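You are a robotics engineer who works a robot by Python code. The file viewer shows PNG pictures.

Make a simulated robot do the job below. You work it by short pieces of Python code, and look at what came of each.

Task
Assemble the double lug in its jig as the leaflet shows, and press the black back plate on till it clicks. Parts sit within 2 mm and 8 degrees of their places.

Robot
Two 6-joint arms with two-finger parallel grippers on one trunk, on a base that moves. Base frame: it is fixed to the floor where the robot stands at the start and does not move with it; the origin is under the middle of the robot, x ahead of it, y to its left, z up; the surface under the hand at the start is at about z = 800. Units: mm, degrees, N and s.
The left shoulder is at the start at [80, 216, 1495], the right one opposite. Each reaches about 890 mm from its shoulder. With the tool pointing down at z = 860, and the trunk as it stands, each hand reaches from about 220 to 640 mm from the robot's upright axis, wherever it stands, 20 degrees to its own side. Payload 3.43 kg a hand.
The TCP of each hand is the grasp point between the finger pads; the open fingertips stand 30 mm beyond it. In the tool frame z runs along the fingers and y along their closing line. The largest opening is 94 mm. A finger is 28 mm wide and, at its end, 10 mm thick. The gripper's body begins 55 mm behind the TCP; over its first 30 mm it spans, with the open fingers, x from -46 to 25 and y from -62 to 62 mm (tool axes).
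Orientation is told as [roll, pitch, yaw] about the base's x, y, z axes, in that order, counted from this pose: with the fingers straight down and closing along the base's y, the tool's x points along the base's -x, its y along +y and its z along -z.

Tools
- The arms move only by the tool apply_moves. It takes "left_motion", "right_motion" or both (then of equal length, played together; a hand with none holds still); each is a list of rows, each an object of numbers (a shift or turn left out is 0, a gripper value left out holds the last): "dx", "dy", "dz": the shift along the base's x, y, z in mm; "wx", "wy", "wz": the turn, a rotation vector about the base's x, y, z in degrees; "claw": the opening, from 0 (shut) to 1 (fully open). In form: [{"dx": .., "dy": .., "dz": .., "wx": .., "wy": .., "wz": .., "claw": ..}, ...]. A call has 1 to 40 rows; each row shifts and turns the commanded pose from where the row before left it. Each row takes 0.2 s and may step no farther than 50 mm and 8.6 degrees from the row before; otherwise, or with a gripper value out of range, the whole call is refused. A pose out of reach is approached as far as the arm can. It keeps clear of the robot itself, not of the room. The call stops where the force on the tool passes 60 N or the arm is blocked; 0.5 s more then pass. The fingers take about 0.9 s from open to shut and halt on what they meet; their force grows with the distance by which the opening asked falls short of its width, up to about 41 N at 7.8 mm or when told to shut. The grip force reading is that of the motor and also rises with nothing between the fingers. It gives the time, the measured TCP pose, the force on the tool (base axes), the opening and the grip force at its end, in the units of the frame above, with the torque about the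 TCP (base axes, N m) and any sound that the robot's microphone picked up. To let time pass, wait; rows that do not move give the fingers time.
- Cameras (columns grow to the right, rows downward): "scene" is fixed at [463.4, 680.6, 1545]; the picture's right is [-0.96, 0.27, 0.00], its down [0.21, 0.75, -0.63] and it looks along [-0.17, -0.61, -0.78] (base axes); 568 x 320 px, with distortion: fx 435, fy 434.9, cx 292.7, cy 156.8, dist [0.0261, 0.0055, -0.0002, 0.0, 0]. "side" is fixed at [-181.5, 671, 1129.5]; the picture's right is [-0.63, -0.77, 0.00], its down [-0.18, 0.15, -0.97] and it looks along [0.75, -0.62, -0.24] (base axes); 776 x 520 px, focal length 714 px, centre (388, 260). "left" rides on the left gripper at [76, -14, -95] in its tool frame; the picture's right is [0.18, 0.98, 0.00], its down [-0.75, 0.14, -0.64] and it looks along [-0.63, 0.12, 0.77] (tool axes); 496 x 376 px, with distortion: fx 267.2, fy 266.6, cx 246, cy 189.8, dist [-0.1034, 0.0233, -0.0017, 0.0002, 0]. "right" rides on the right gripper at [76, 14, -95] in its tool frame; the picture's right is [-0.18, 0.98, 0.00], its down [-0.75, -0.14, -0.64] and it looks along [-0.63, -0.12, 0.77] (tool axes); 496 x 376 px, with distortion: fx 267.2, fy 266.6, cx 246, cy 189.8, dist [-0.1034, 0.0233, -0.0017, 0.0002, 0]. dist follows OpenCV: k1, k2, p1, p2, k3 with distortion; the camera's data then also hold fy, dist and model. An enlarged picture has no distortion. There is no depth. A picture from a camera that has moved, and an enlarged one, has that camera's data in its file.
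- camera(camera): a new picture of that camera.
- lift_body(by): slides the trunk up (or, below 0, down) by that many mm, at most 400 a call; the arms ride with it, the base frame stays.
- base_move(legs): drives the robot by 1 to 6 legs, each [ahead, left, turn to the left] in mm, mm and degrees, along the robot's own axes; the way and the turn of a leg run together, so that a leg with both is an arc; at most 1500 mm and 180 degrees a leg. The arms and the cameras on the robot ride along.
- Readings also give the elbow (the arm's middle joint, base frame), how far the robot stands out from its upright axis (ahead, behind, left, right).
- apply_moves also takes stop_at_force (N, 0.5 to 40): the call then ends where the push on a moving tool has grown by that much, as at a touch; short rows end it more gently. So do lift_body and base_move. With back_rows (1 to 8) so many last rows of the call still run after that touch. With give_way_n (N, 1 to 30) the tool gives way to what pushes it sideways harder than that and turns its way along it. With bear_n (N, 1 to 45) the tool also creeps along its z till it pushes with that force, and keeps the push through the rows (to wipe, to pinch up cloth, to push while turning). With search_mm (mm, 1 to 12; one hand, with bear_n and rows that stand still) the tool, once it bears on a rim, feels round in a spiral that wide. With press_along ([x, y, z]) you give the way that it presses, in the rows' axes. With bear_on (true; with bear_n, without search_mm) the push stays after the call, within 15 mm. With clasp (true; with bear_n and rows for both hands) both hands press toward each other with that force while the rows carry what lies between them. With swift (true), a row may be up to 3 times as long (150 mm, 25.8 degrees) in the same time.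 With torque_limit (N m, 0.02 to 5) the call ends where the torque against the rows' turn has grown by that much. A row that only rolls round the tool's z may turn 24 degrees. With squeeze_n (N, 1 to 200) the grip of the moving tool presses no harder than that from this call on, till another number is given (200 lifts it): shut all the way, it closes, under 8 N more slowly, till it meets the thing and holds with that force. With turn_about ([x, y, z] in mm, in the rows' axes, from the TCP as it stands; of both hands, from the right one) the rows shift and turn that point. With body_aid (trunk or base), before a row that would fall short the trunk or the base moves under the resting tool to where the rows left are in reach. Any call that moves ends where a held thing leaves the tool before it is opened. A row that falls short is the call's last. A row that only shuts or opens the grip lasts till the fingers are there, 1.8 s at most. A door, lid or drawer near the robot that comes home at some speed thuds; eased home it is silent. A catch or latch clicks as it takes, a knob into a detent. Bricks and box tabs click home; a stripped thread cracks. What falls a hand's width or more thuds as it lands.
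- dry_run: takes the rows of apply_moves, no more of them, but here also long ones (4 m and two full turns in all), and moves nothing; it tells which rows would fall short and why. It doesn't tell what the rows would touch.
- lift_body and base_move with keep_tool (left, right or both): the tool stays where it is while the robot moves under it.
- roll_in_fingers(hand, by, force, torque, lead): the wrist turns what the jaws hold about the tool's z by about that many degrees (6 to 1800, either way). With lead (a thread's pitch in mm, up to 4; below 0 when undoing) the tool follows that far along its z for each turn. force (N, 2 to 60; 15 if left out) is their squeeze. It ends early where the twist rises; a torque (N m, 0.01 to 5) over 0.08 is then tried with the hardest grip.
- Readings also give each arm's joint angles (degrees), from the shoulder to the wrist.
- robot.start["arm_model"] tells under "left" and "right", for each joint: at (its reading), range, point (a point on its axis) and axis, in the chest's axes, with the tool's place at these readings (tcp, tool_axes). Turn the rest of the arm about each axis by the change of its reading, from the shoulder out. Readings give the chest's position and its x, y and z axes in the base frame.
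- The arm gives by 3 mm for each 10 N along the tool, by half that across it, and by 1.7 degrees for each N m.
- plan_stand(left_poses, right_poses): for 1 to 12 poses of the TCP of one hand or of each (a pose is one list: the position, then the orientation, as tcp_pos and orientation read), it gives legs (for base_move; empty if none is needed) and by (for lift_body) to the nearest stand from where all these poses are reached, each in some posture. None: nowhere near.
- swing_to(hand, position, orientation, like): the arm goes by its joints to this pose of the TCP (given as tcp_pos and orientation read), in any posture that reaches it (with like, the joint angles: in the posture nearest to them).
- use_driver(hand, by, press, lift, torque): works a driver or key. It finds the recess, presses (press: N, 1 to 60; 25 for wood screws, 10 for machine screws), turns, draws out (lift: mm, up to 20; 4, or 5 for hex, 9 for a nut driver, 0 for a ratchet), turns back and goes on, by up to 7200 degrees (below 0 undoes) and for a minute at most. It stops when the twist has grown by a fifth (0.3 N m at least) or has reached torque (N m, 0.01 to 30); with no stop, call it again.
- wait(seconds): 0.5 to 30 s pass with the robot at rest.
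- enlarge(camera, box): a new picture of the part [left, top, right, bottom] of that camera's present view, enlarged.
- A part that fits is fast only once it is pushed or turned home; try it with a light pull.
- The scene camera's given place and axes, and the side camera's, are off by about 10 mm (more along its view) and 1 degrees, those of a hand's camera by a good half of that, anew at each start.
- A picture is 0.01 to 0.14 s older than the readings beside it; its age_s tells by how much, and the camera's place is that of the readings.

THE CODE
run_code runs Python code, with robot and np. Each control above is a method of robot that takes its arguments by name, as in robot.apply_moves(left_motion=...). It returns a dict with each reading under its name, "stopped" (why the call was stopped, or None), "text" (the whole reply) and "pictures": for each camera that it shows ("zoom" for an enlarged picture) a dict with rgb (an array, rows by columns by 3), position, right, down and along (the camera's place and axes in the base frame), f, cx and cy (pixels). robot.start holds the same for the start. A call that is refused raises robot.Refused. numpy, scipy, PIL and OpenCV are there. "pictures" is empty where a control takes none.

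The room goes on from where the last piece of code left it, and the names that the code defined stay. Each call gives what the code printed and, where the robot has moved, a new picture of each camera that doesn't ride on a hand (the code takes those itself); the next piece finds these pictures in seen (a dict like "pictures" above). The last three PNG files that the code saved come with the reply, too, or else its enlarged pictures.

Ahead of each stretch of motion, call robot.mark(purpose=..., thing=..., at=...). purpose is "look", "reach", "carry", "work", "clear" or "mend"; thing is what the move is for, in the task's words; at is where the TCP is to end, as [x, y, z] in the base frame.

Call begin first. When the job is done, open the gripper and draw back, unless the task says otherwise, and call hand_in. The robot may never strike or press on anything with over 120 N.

Request:
begin()

```text
The code runs in /workdir/runs/start0.
time: 0.0
left_tcp_pos: [393.3, 426.3, 1027.1]
left_orientation: [0.0, 0.0, 0.0]
left_ft_force: [-0.2, 0.4, -0.6]
left_wrist_torque: [-0.01, -0.01, -0.01]
left_finger_gap: 93.9
left_grip_force: 0.0
left_joint angles: [33.9, 5.7, 0.0, 108.2, 0.0, -113.8, -34.0]
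left_elbow: [138.5, 257.4, 1137.2]
right_tcp_pos: [497.3, 1.9, 1026.9]
right_orientation: [-0.1, 0.1, 0.0]
right_ft_force: [0.3, -0.6, 0.4]
right_wrist_torque: [-0.01, -0.02, -0.02]
right_finger_gap: 94.2
right_grip_force: 0.1
right_joint angles: [-27.6, 19.8, 0.0, 88.8, 0.0, -108.6, 27.6]
right_elbow: [218.3, -141.7, 1166.0]
trunk travel left (down, up): [-826.0, 14.0]
robot x, y, heading: [0.4, -1.4, -0.0]
stands out: [548.0, 332.0, 489.0, 310.0]
chest position: [0.2, 0.0, 1495.9]
chest axes: [[1.0, 0.0, -0.0002], [0.0, 1.0, -0.0001], [0.0002, 0.0001, 1.0]]
at 0 s; pictures: scene, side
```

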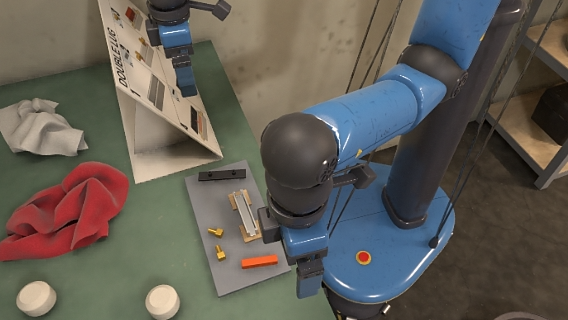

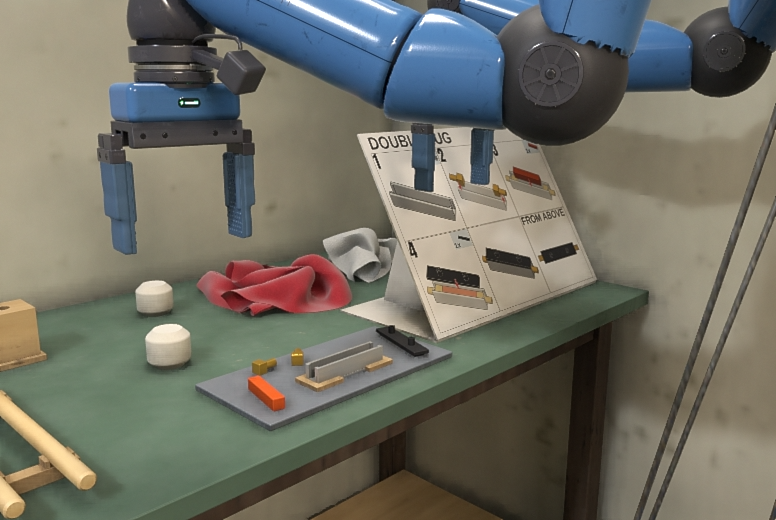

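```python
from PIL import Image
import cv2
def save(p,name,scale=1):
    im=Image.fromarray(p['rgb'].astype(np.uint8))
    if scale!=1: im=im.resize((int(im.width*scale),int(im.height*scale)),Image.LANCZOS)
    im.save(name)
print(robot.start.keys())
r=robot.enlarge(camera='side',box=[350,110,610,350]);save(r['pictures']['zoom'],'a.png');print(r['text']); print({k:v for k,v in r['pictures']['zoom'].items() if k!='rgb'}, r['pictures']['zoom']['rgb'].shape)
r=robot.enlarge(camera='side',box=[230,300,450,440]);save(r['pictures']['zoom'],'b.png')
r=robot.enlarge(camera='scene',box=[170,150,310,300]);save(r['pictures']['zoom'],'c.png')
```

```text
dict_keys(['stopped', 'text', 'time', 'left_tcp_pos', 'left_orientation', 'left_ft_force', 'left_wrist_torque', 'left_finger_gap', 'left_grip_force', 'left_joint angles', 'left_elbow', 'right_tcp_pos', 'right_orientation', 'right_ft_force', 'right_wrist_torque', 'right_finger_gap', 'right_grip_force', 'right_joint angles', 'right_elbow', 'trunk travel left (down, up)', 'robot x, y, heading', 'stands out', 'chest position', 'chest axes', 'pictures', 'arm_model'])
2.17 times; it has an f, cx and cy of its own
{'position': array([-181.5,  671. , 1129.5]), 'right': array([-0.6332, -0.774 ,  0.    ]), 'down': array([-0.1834,  0.15  , -0.9715]), 'along': array([ 0.752 , -0.6151, -0.2369]), 'f': 1547.7, 'cx': 188.7, 'cy': 325.0, 'age_s': 0.083} (520, 776, 3)
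at 0 s; pictures: a.png, b.png, c.png
```

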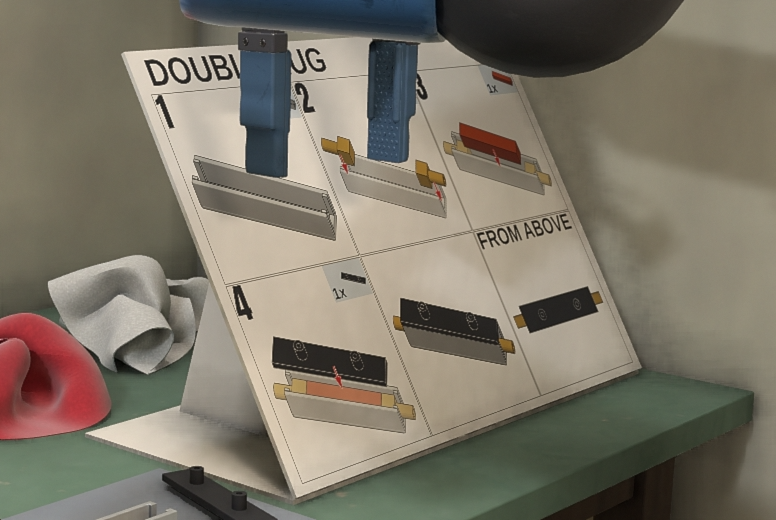

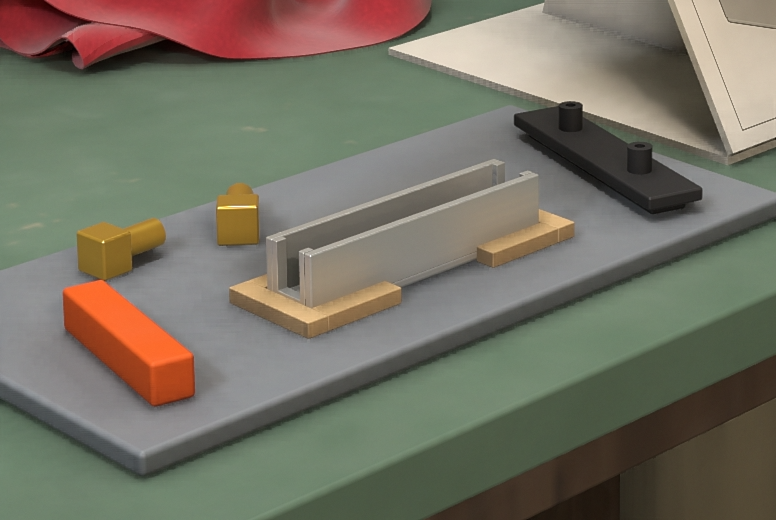

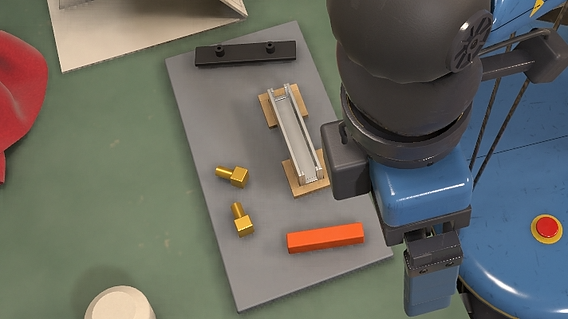

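```python
r=robot.enlarge(camera='side',box=[440,150,570,225]);save(r['pictures']['zoom'],'a.png',1.5)
r=robot.enlarge(camera='side',box=[400,225,540,320]);save(r['pictures']['zoom'],'b.png',1.5)
r=robot.enlarge(camera='side',box=[475,205,600,290]);save(r['pictures']['zoom'],'c.png',1.5)
```

```text
at 0 s; pictures: a.png, b.png, c.png
```

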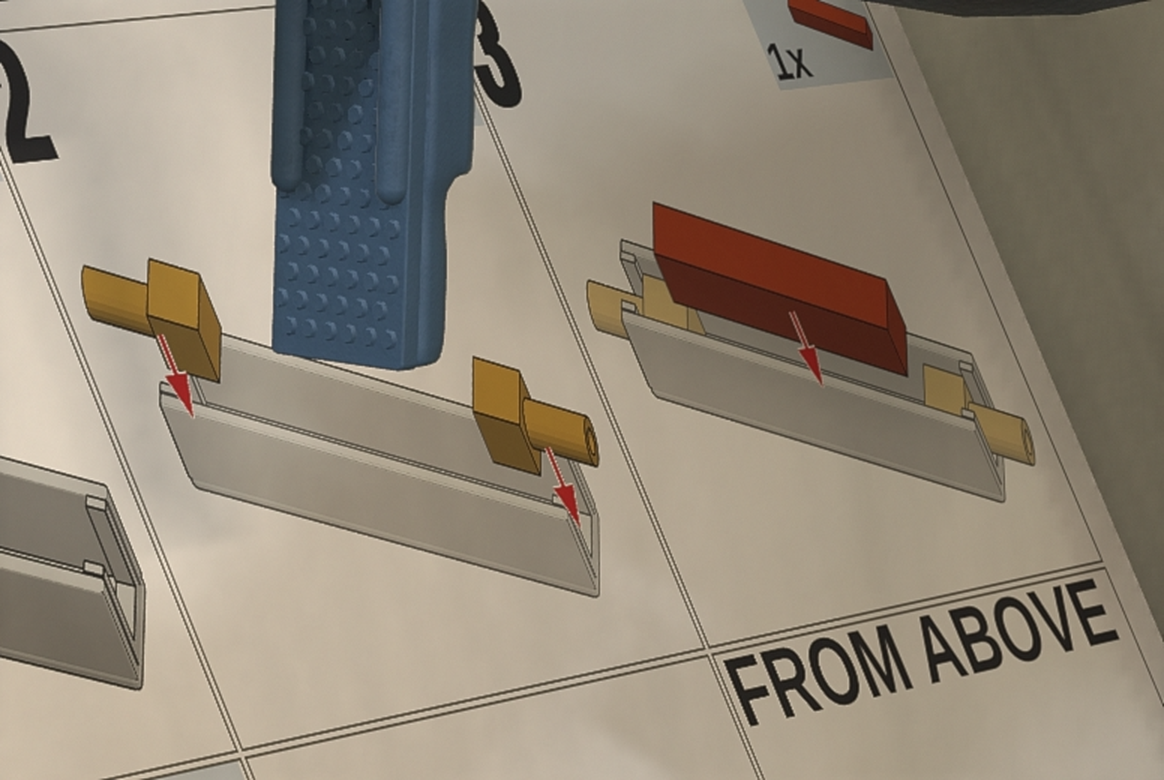

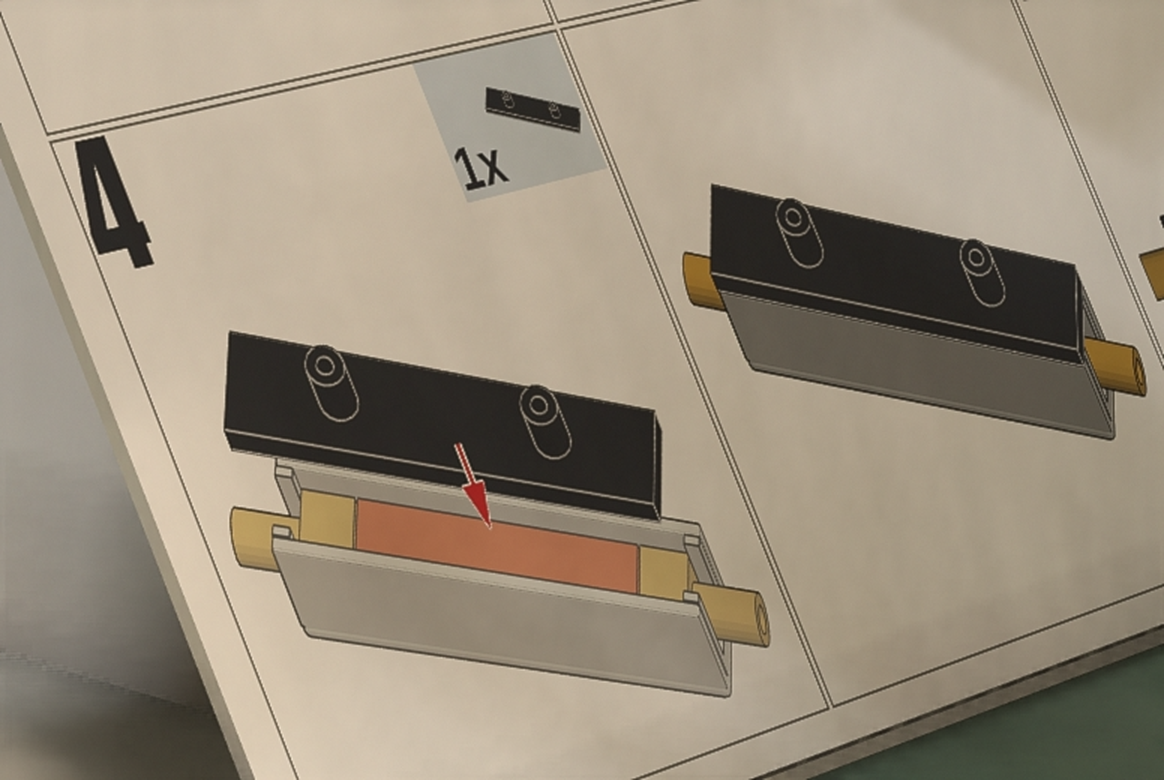

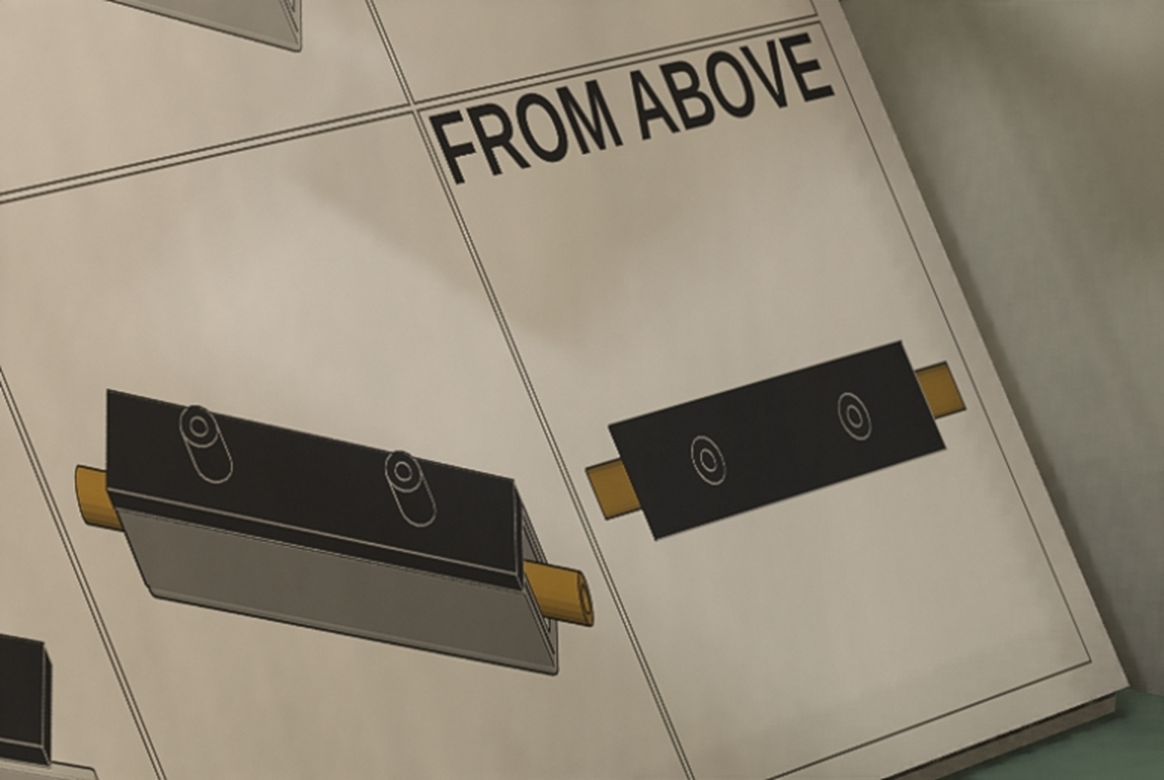

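```python
r=robot.camera(camera='left');pl0=r['pictures']['left'];save(pl0,'a.png',2);print({k:v for k,v in pl0.items() if k!='rgb'})
r=robot.camera(camera='right');pr0=r['pictures']['right'];save(pr0,'b.png',2);print({k:v for k,v in pr0.items() if k!='rgb'})
r=robot.enlarge(camera='side',box=[365,140,485,230]);save(r['pictures']['zoom'],'c.png',1.5)
print(robot.start['arm_model'])
```

```text
{'position': array([ 317. ,  411.9, 1122.4]), 'right': array([-0.1833,  0.983 , -0.0012]), 'down': array([0.7538, 0.1414, 0.6418]), 'along': array([ 0.631 ,  0.1167, -0.7669]), 'f': 267.2, 'cx': 246.0, 'cy': 189.8, 'fy': 266.6, 'dist': array([-0.1034,  0.0233, -0.0017,  0.0002,  0.    ]), 'model': 'radial', 'age_s': 0.035}
{'position': array([ 420.7,   15.8, 1123.8]), 'right': array([ 1.849e-01,  9.828e-01, -9.000e-04]), 'down': array([ 0.7521, -0.1409,  0.6438]), 'along': array([ 0.6326, -0.1196, -0.7652]), 'f': 267.2, 'cx': 246.0, 'cy': 189.8, 'fy': 266.6, 'dist': array([-0.1034,  0.0233, -0.0017,  0.0002,  0.    ]), 'model': 'radial', 'age_s': 0.024}
{'left': {'at': [33.9, 5.68, 0.0, 108.16, -0.04, -113.82, -33.96], 'range': [[-107.0, 107.0], [-66.0, 124.0], [0.0, 0.0], [2.0, 147.0], [-164.0, 164.0], [-115.0, 115.0], [-172.0, 172.0]], 'point': [[79.7, 215.5, 102.1], [79.7, 215.5, 0.2], [88.6, 221.5, -107.9], [140.1, 256.1, -356.7], [229.7, 316.3, -349.5], [393.6, 426.4, -262.2], [393.6, 426.5, -332.2]], 'axis': [[-0.0002, -0.0001, 1.0], [0.5578, -0.83, 0.0], [0.0, 0.0, 0.0], [0.5578, -0.83, 0.0], [-0.7591, -0.5101, -0.4043], [0.558, -0.8298, -0.0006], [-0.0002, -0.0008, 1.0]], 'slides': [False, False, False, False, False, False, False], 'tcp': [393.6, 426.6, -467.2], 'tool_axes': [[-1.0, 0.0008, -0.0002], [0.0008, 1.0, 0.0008], [0.0002, 0.0008, -1.0]]}, 'right': {'at': [-27.59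, 19.77, 0.0, 88.81, -0.01, -108.58, 27.59], 'range': [[-107.0, 107.0], [-66.0, 124.0], [0.0, 0.0], [2.0, 147.0], [-164.0, 164.0], [-115.0, 115.0], [-172.0, 172.0]], 'point': [[79.7, -215.8, 102.1], [79.7, -215.8, 0.2], [112.3, -198.7, -102.1], [219.3, -142.8, -328.3], [315.1, -92.8, -331.0], [496.5, 2.0, -262.2], [496.5, 2.0, -332.2]], 'axis': [[0.0002, 0.0001, -1.0], [0.4631, -0.8863, 0.0], [0.0, 0.0, 0.0], [0.4631, -0.8863, 0.0], [0.84, 0.439, 0.3188], [0.4631, -0.8863, 0.0001], [0.0002, 0.0, -1.0]], 'slides': [False, False, False, False, False, False, False], 'tcp': [496.6, 2.0, -467.2], 'tool_axes': [[-1.0, 0.0, -0.0002], [0.0, 1.0, 0.0], [0.0002, 0.0, -1.0]]}}
at 0 s; pictures: a.png, b.png, c.png
```

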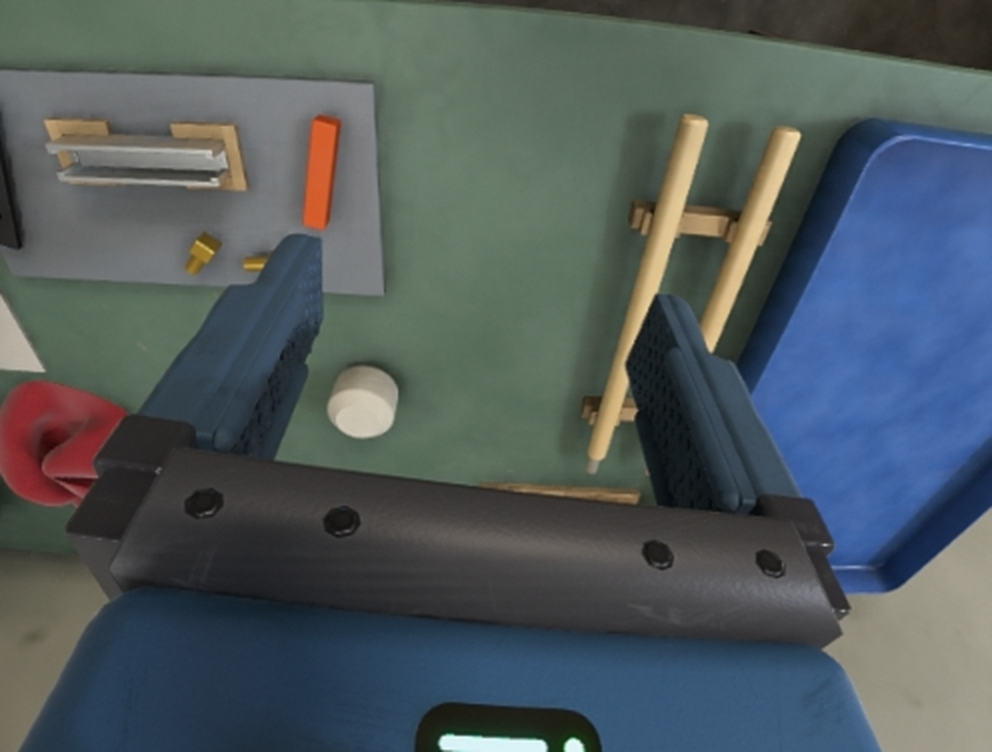

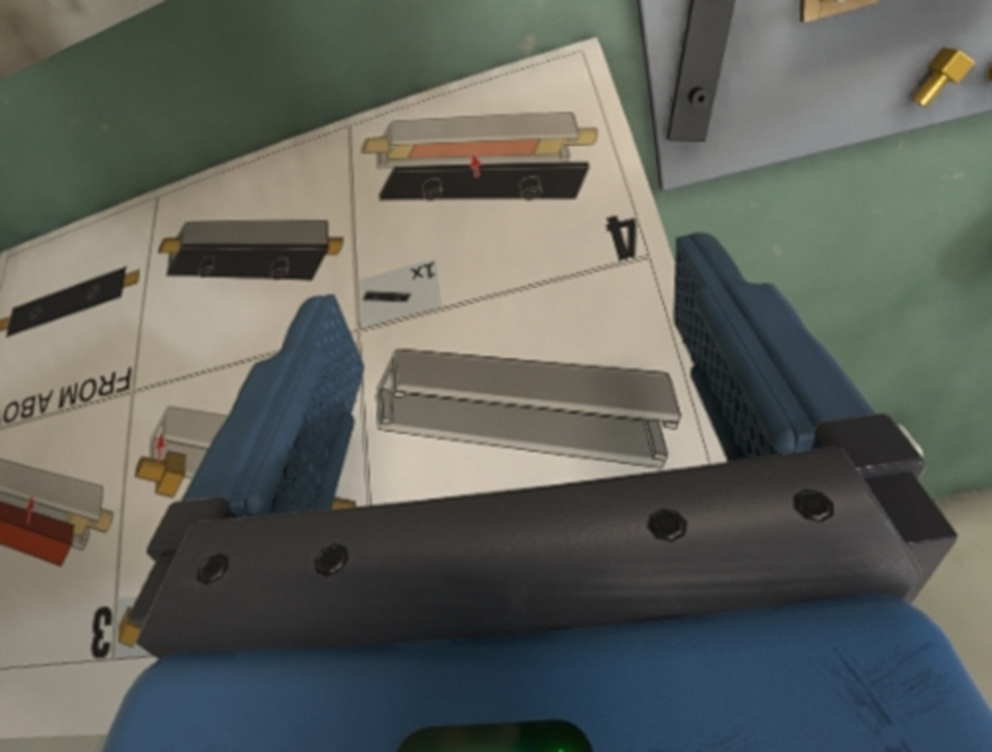

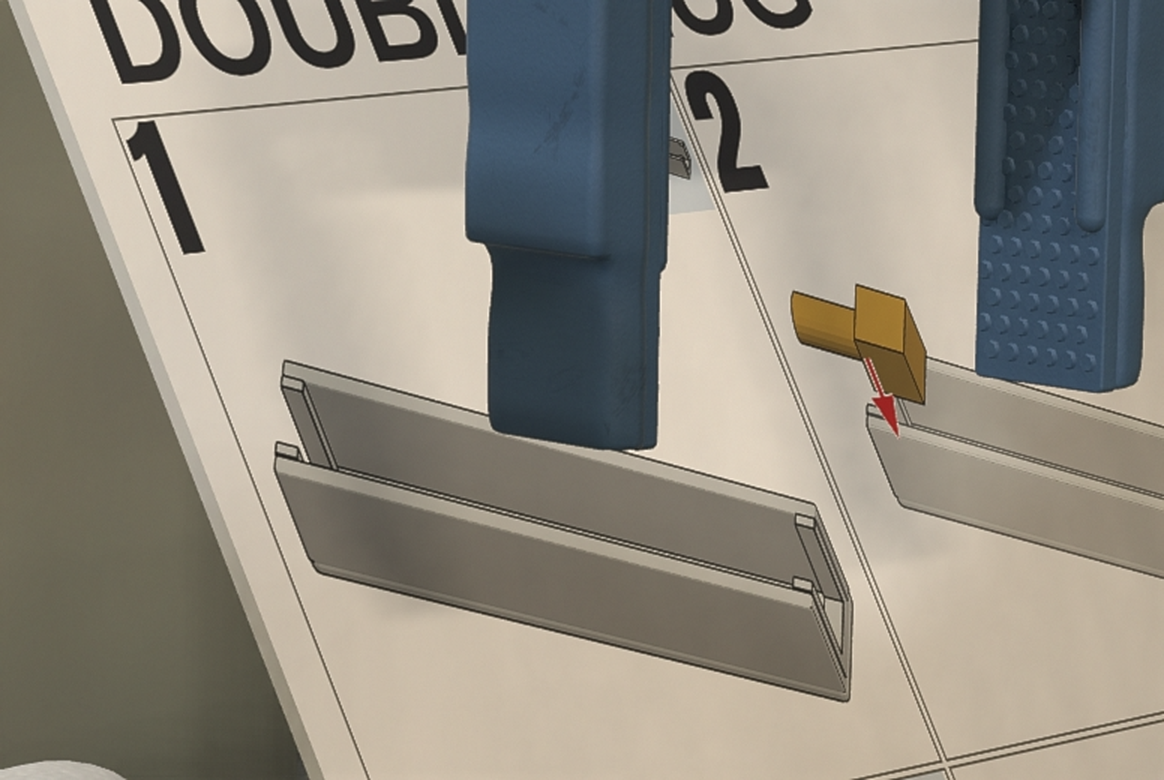

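```python
P={}
def zoom(cam,box,name,scale=1.5):
    r=robot.enlarge(camera=cam,box=box);p=r['pictures']['zoom'];P[name]=p;save(p,name+'.png',scale)
    print(name,p['rgb'].shape,{k:(np.round(v,4).tolist() if not isinstance(v,str) else v) for k,v in p.items() if k!='rgb'})
    return p
zoom('left',[10,30,180,157],'L0',2.5)
zoom('scene',[180,160,310,280],'S0',2.5)
zoom('side',[285,325,415,410],'D0',1.5)
```

```text
L0 (375, 496, 3) {'position': [317.0, 411.9, 1122.4], 'right': [-0.1833, 0.983, -0.0012], 'down': [0.7538, 0.1414, 0.6418], 'along': [0.631, 0.1167, -0.7669], 'f': 679.9, 'cx': 665.1, 'cy': 454.4, 'age_s': 0.035}
S0 (319, 568, 3) {'position': [463.4, 680.6, 1545.0], 'right': [-0.9637, 0.2671, 0.0], 'down': [0.2078, 0.7495, -0.6285], 'along': [-0.1679, -0.6057, -0.7778], 'f': 1158.7, 'cx': 410.7, 'cy': -8.6, 'age_s': 0.096}
D0 (520, 776, 3) {'position': [-181.5, 671.0, 1129.5], 'right': [-0.6332, -0.774, 0.0], 'down': [-0.1834, 0.15, -0.9715], 'along': [0.752, -0.6151, -0.2369], 'f': 4264.1, 'cx': 614.8, 'cy': -381.7, 'age_s': 0.083}
at 0 s; pictures: L0.png, S0.png, D0.png
```

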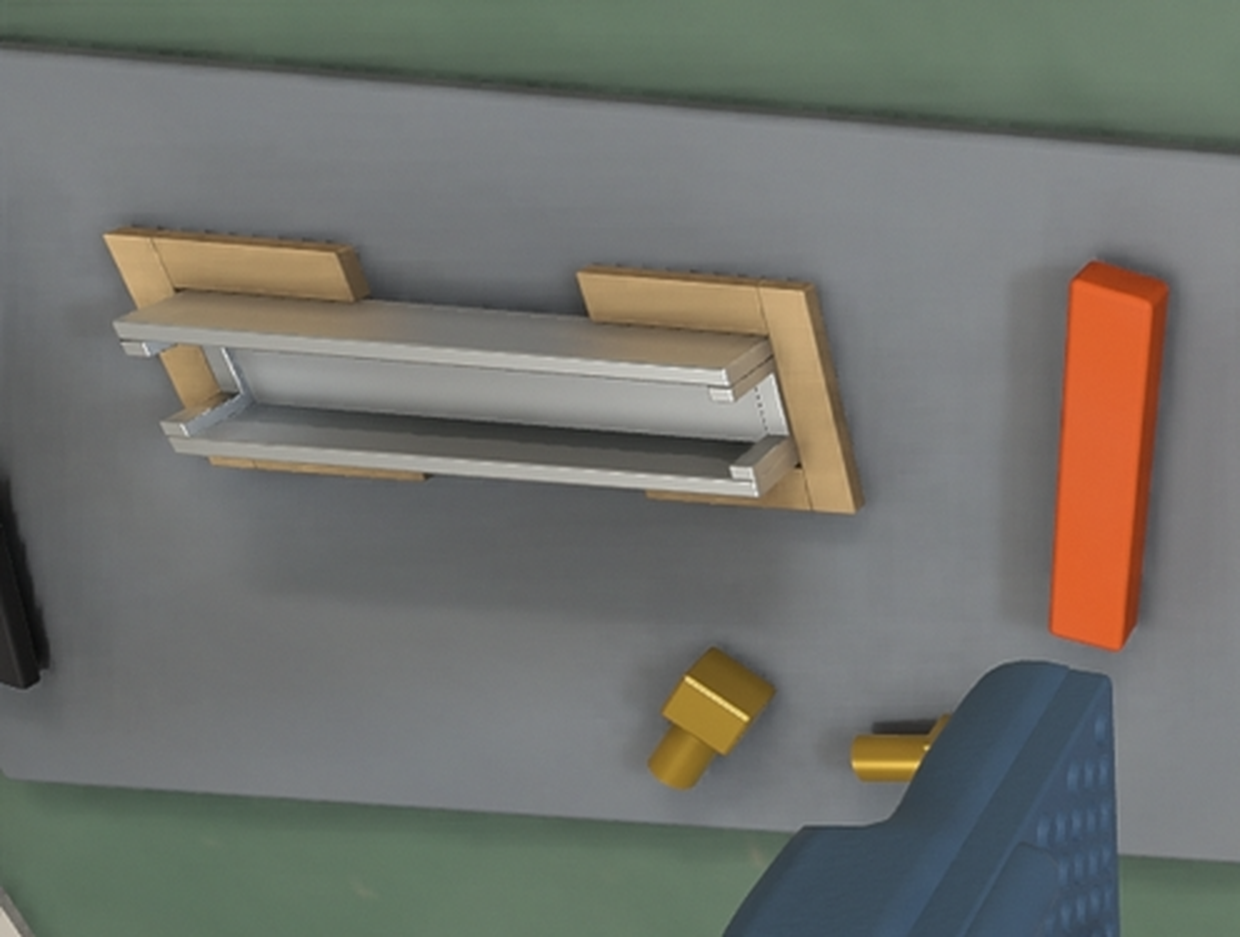

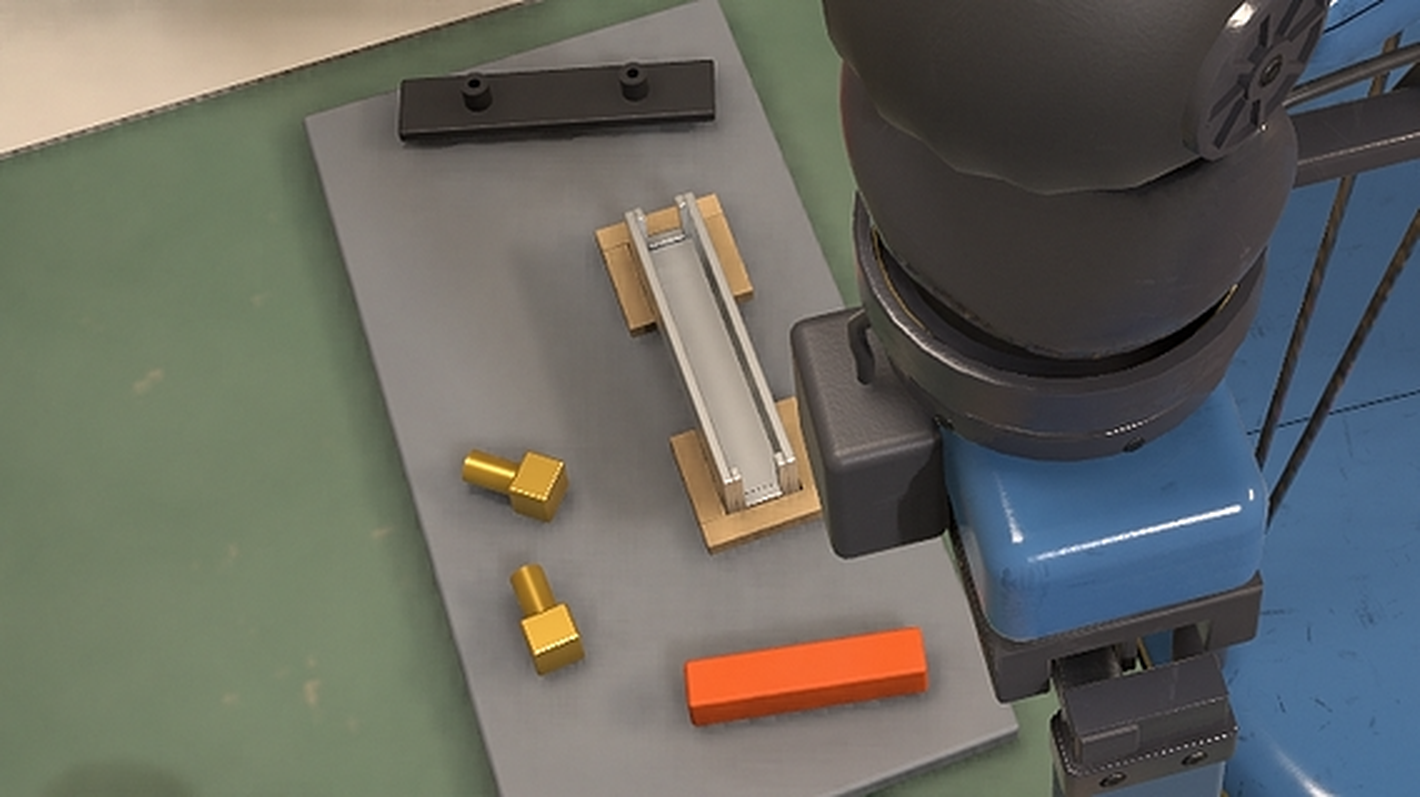

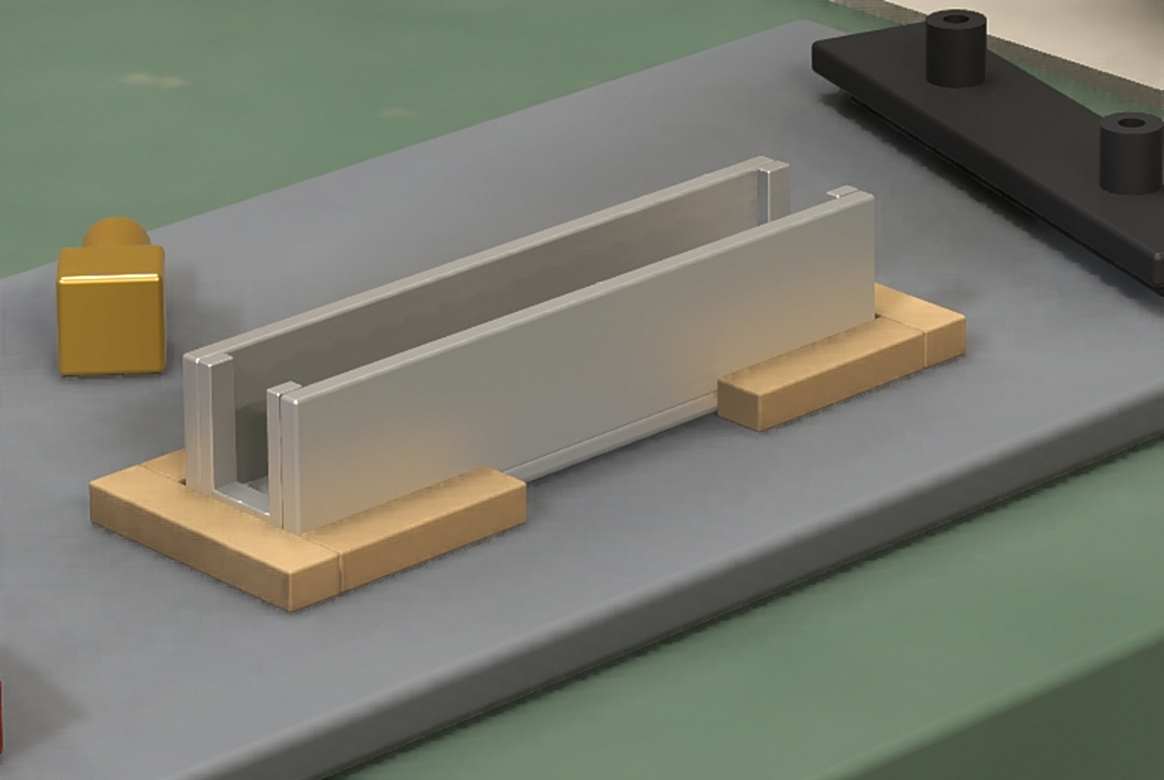

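```python
from scipy.spatial.transform import Rotation as Rot
from scipy.optimize import least_squares
SC={'L0':2.5,'S0':2.5,'D0':1.5}
def Rm(p): return np.array([p['right'],p['down'],p['along']],float)
def ray(n,u,v):
    p=P[n];s=SC[n];d=np.array([(u/s-p['cx'])/p['f'],(v/s-p['cy'])/p['f'],1])@Rm(p);return np.array(p['position'],float),d/np.linalg.norm(d)
def onz(n,u,v,z):
    o,d=ray(n,u,v);return o+d*(z-o[2])/d[2]
def tri(obs):
    A=np.zeros((3,3));b=np.zeros(3)
    for n,(u,v) in obs.items():
        o,d=ray(n,u,v);M=np.eye(3)-np.outer(d,d);A+=M;b+=M@o
    X=np.linalg.solve(A,b)
    return X,[round(float(np.linalg.norm(np.cross(X-ray(n,*uv)[0],ray(n,*uv)[1]))),1) for n,uv in obs.items()]
F={'NA':{'L0':(114,322),'S0':(692,194),'D0':(875,195)},
'NB':{'L0':(727,371),'S0':(795,458),'D0':(297,401)},
'FA':{'L0':(172,451),'S0':(625,213),'D0':(762,155)},
'FB':{'L0':(758,496),'S0':(724,478),'D0':(184,355)},
'jNA':{'L0':(104,234),'S0':(716,194),'D0':(966,317)},
'jFB':{'L0':(856,513),'S0':(710,548),'D0':(90,484)},
'jNB':{'L0':(808,289),'D0':(291,572)},
'j1':{'L0':(336,252),'S0':(753,289),'D0':(759,393)},
'j2':{'L0':(577,273),'D0':(526,484)},
}
for k,o in F.items():
    X,e=tri(o);print(k,X.round(1),e)
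```

```text
NA [430.2 182.2 835.8] [4.9, 2.3, 2.8]
NB [420.1 277.6 836.4] [3.9, 2.3, 1.9]
FA [450.3 184.5 836.4] [4.4, 2.2, 2.3]
FB [440.2 279.7 837. ] [3.4, 2.5, 1.6]
jNA [422.7 172.7 819.1] [5.0, 2.7, 2.5]
jFB [447.6 289.3 820. ] [3.0, 1.8, 1.6]
jNB [414.  283.6 816.7] [2.2, 2.2]
j1 [418.8 209.5 819.6] [4.5, 2.5, 2.2]
j2 [418.8 245.9 815.9] [2.4, 2.4]
at 0 s; pictures: none, as the robot has not moved
```

```python
def zoom(cam,box,name,scale=1.5,quiet=True):
    r=robot.enlarge(camera=cam,box=[float(b) for b in box]);p=r['pictures']['zoom'];p['cam']=cam;P[name]=p;SC[name]=scale;save(p,name+'.png',scale)
    print(name,p['rgb'].shape,p['f'],p['cx'],p['cy'])
    return p
P['L0']['cam']='left';P['S0']['cam']='scene';P['D0']['cam']='side'
zoom('side',[215,333,344,419],'D1',1.5)
zoom('scene',[195,220,289,273],'S1',2.5)
zoom('right',[414,0,496,62],'R1',2)
```

```text
D1 (520, 776, 3) 4297.1 1040.7 -437.8
S1 (319, 568, 3) 2626.2 589.6 -381.3
R1 (375, 496, 3) 1312.8 -877.6 1041.7
at 0 s; pictures: D1.png, S1.png, R1.png
```

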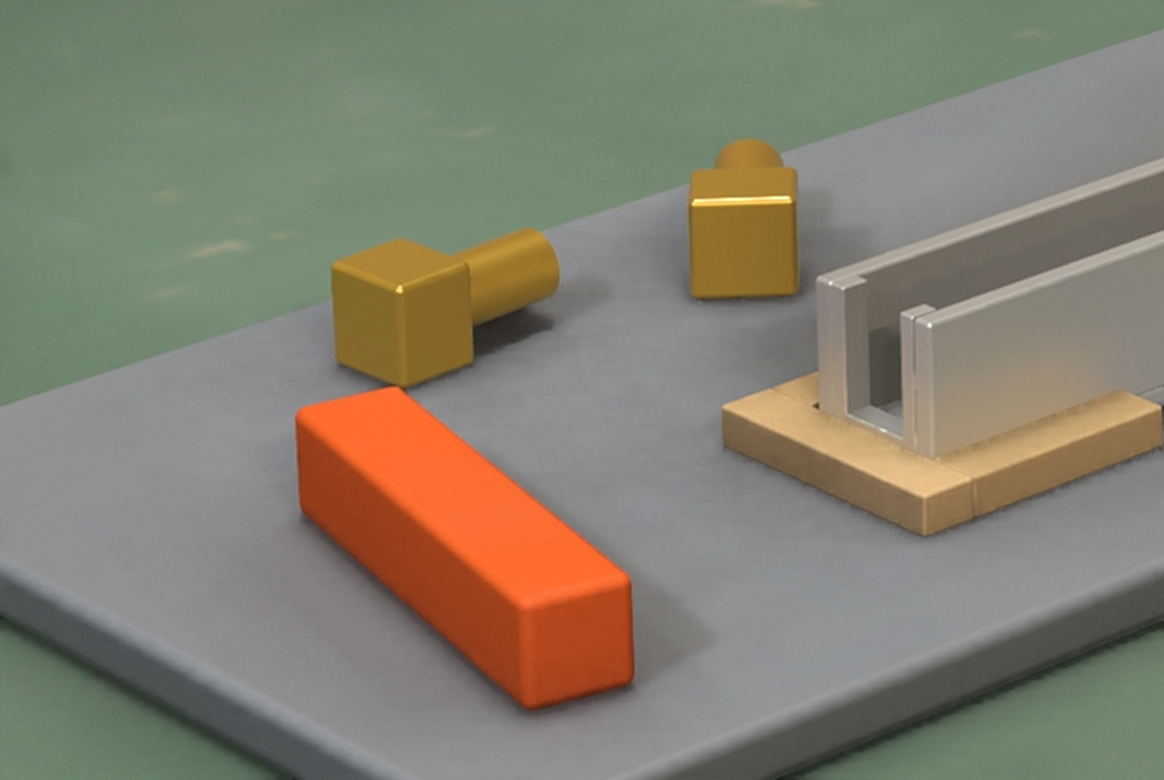

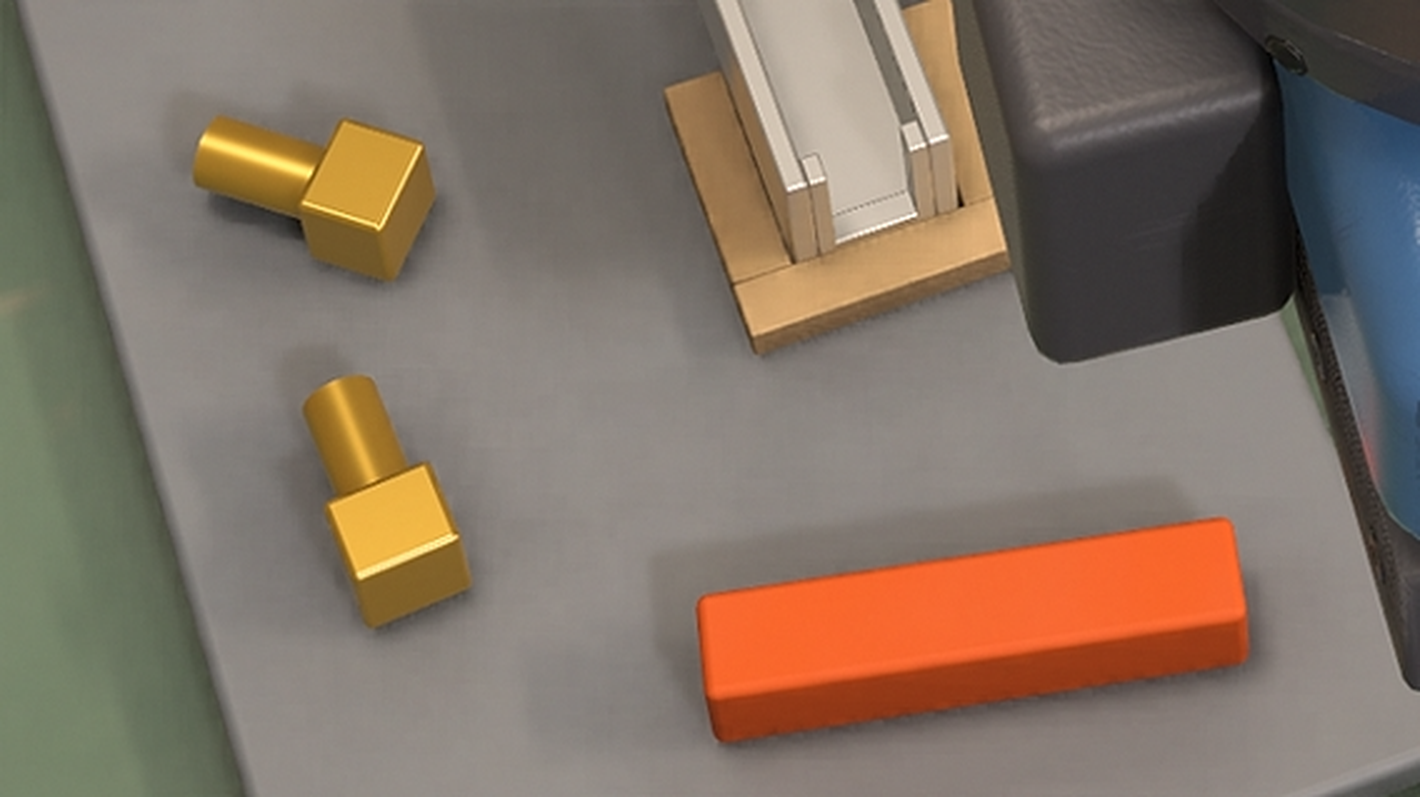

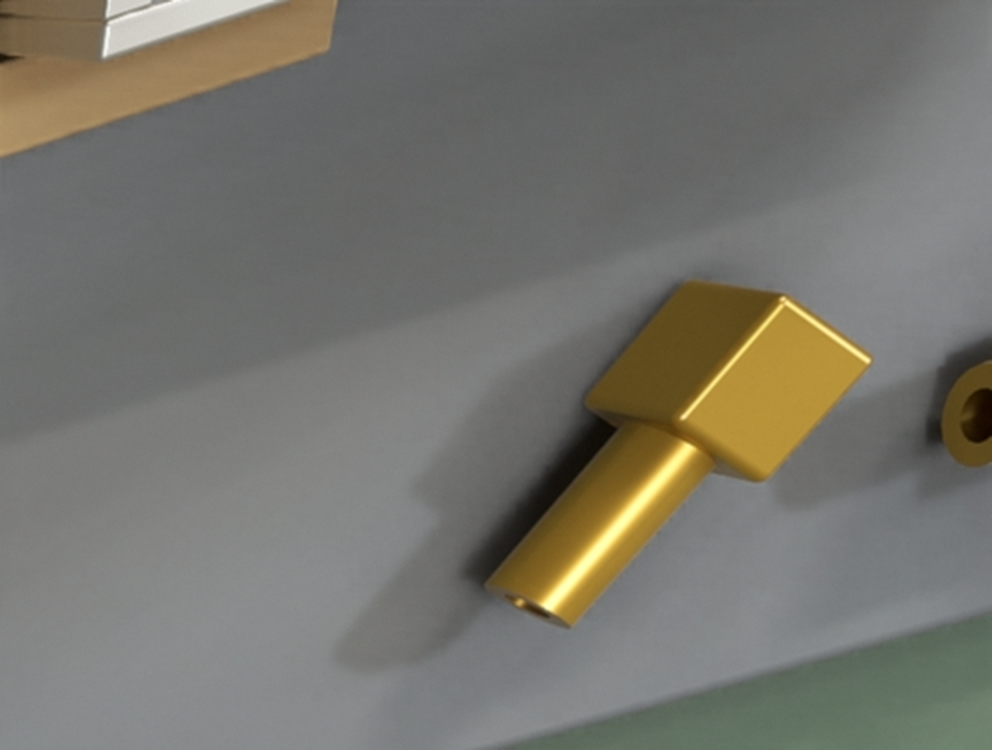

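```python
zoom('side',[335,300,464,386],'D2',1.5)
zoom('scene',[178,155,272,208],'S2',2.5)
zoom('scene',[195,188,289,241],'S3',2.5)
```

```text
D2 (520, 776, 3) 4297.1 318.8 -239.3
S2 (319, 568, 3) 2618.0 690.7 10.8
S3 (319, 568, 3) 2622.1 589.1 -188.2
at 0 s; pictures: D2.png, S2.png, S3.png
```

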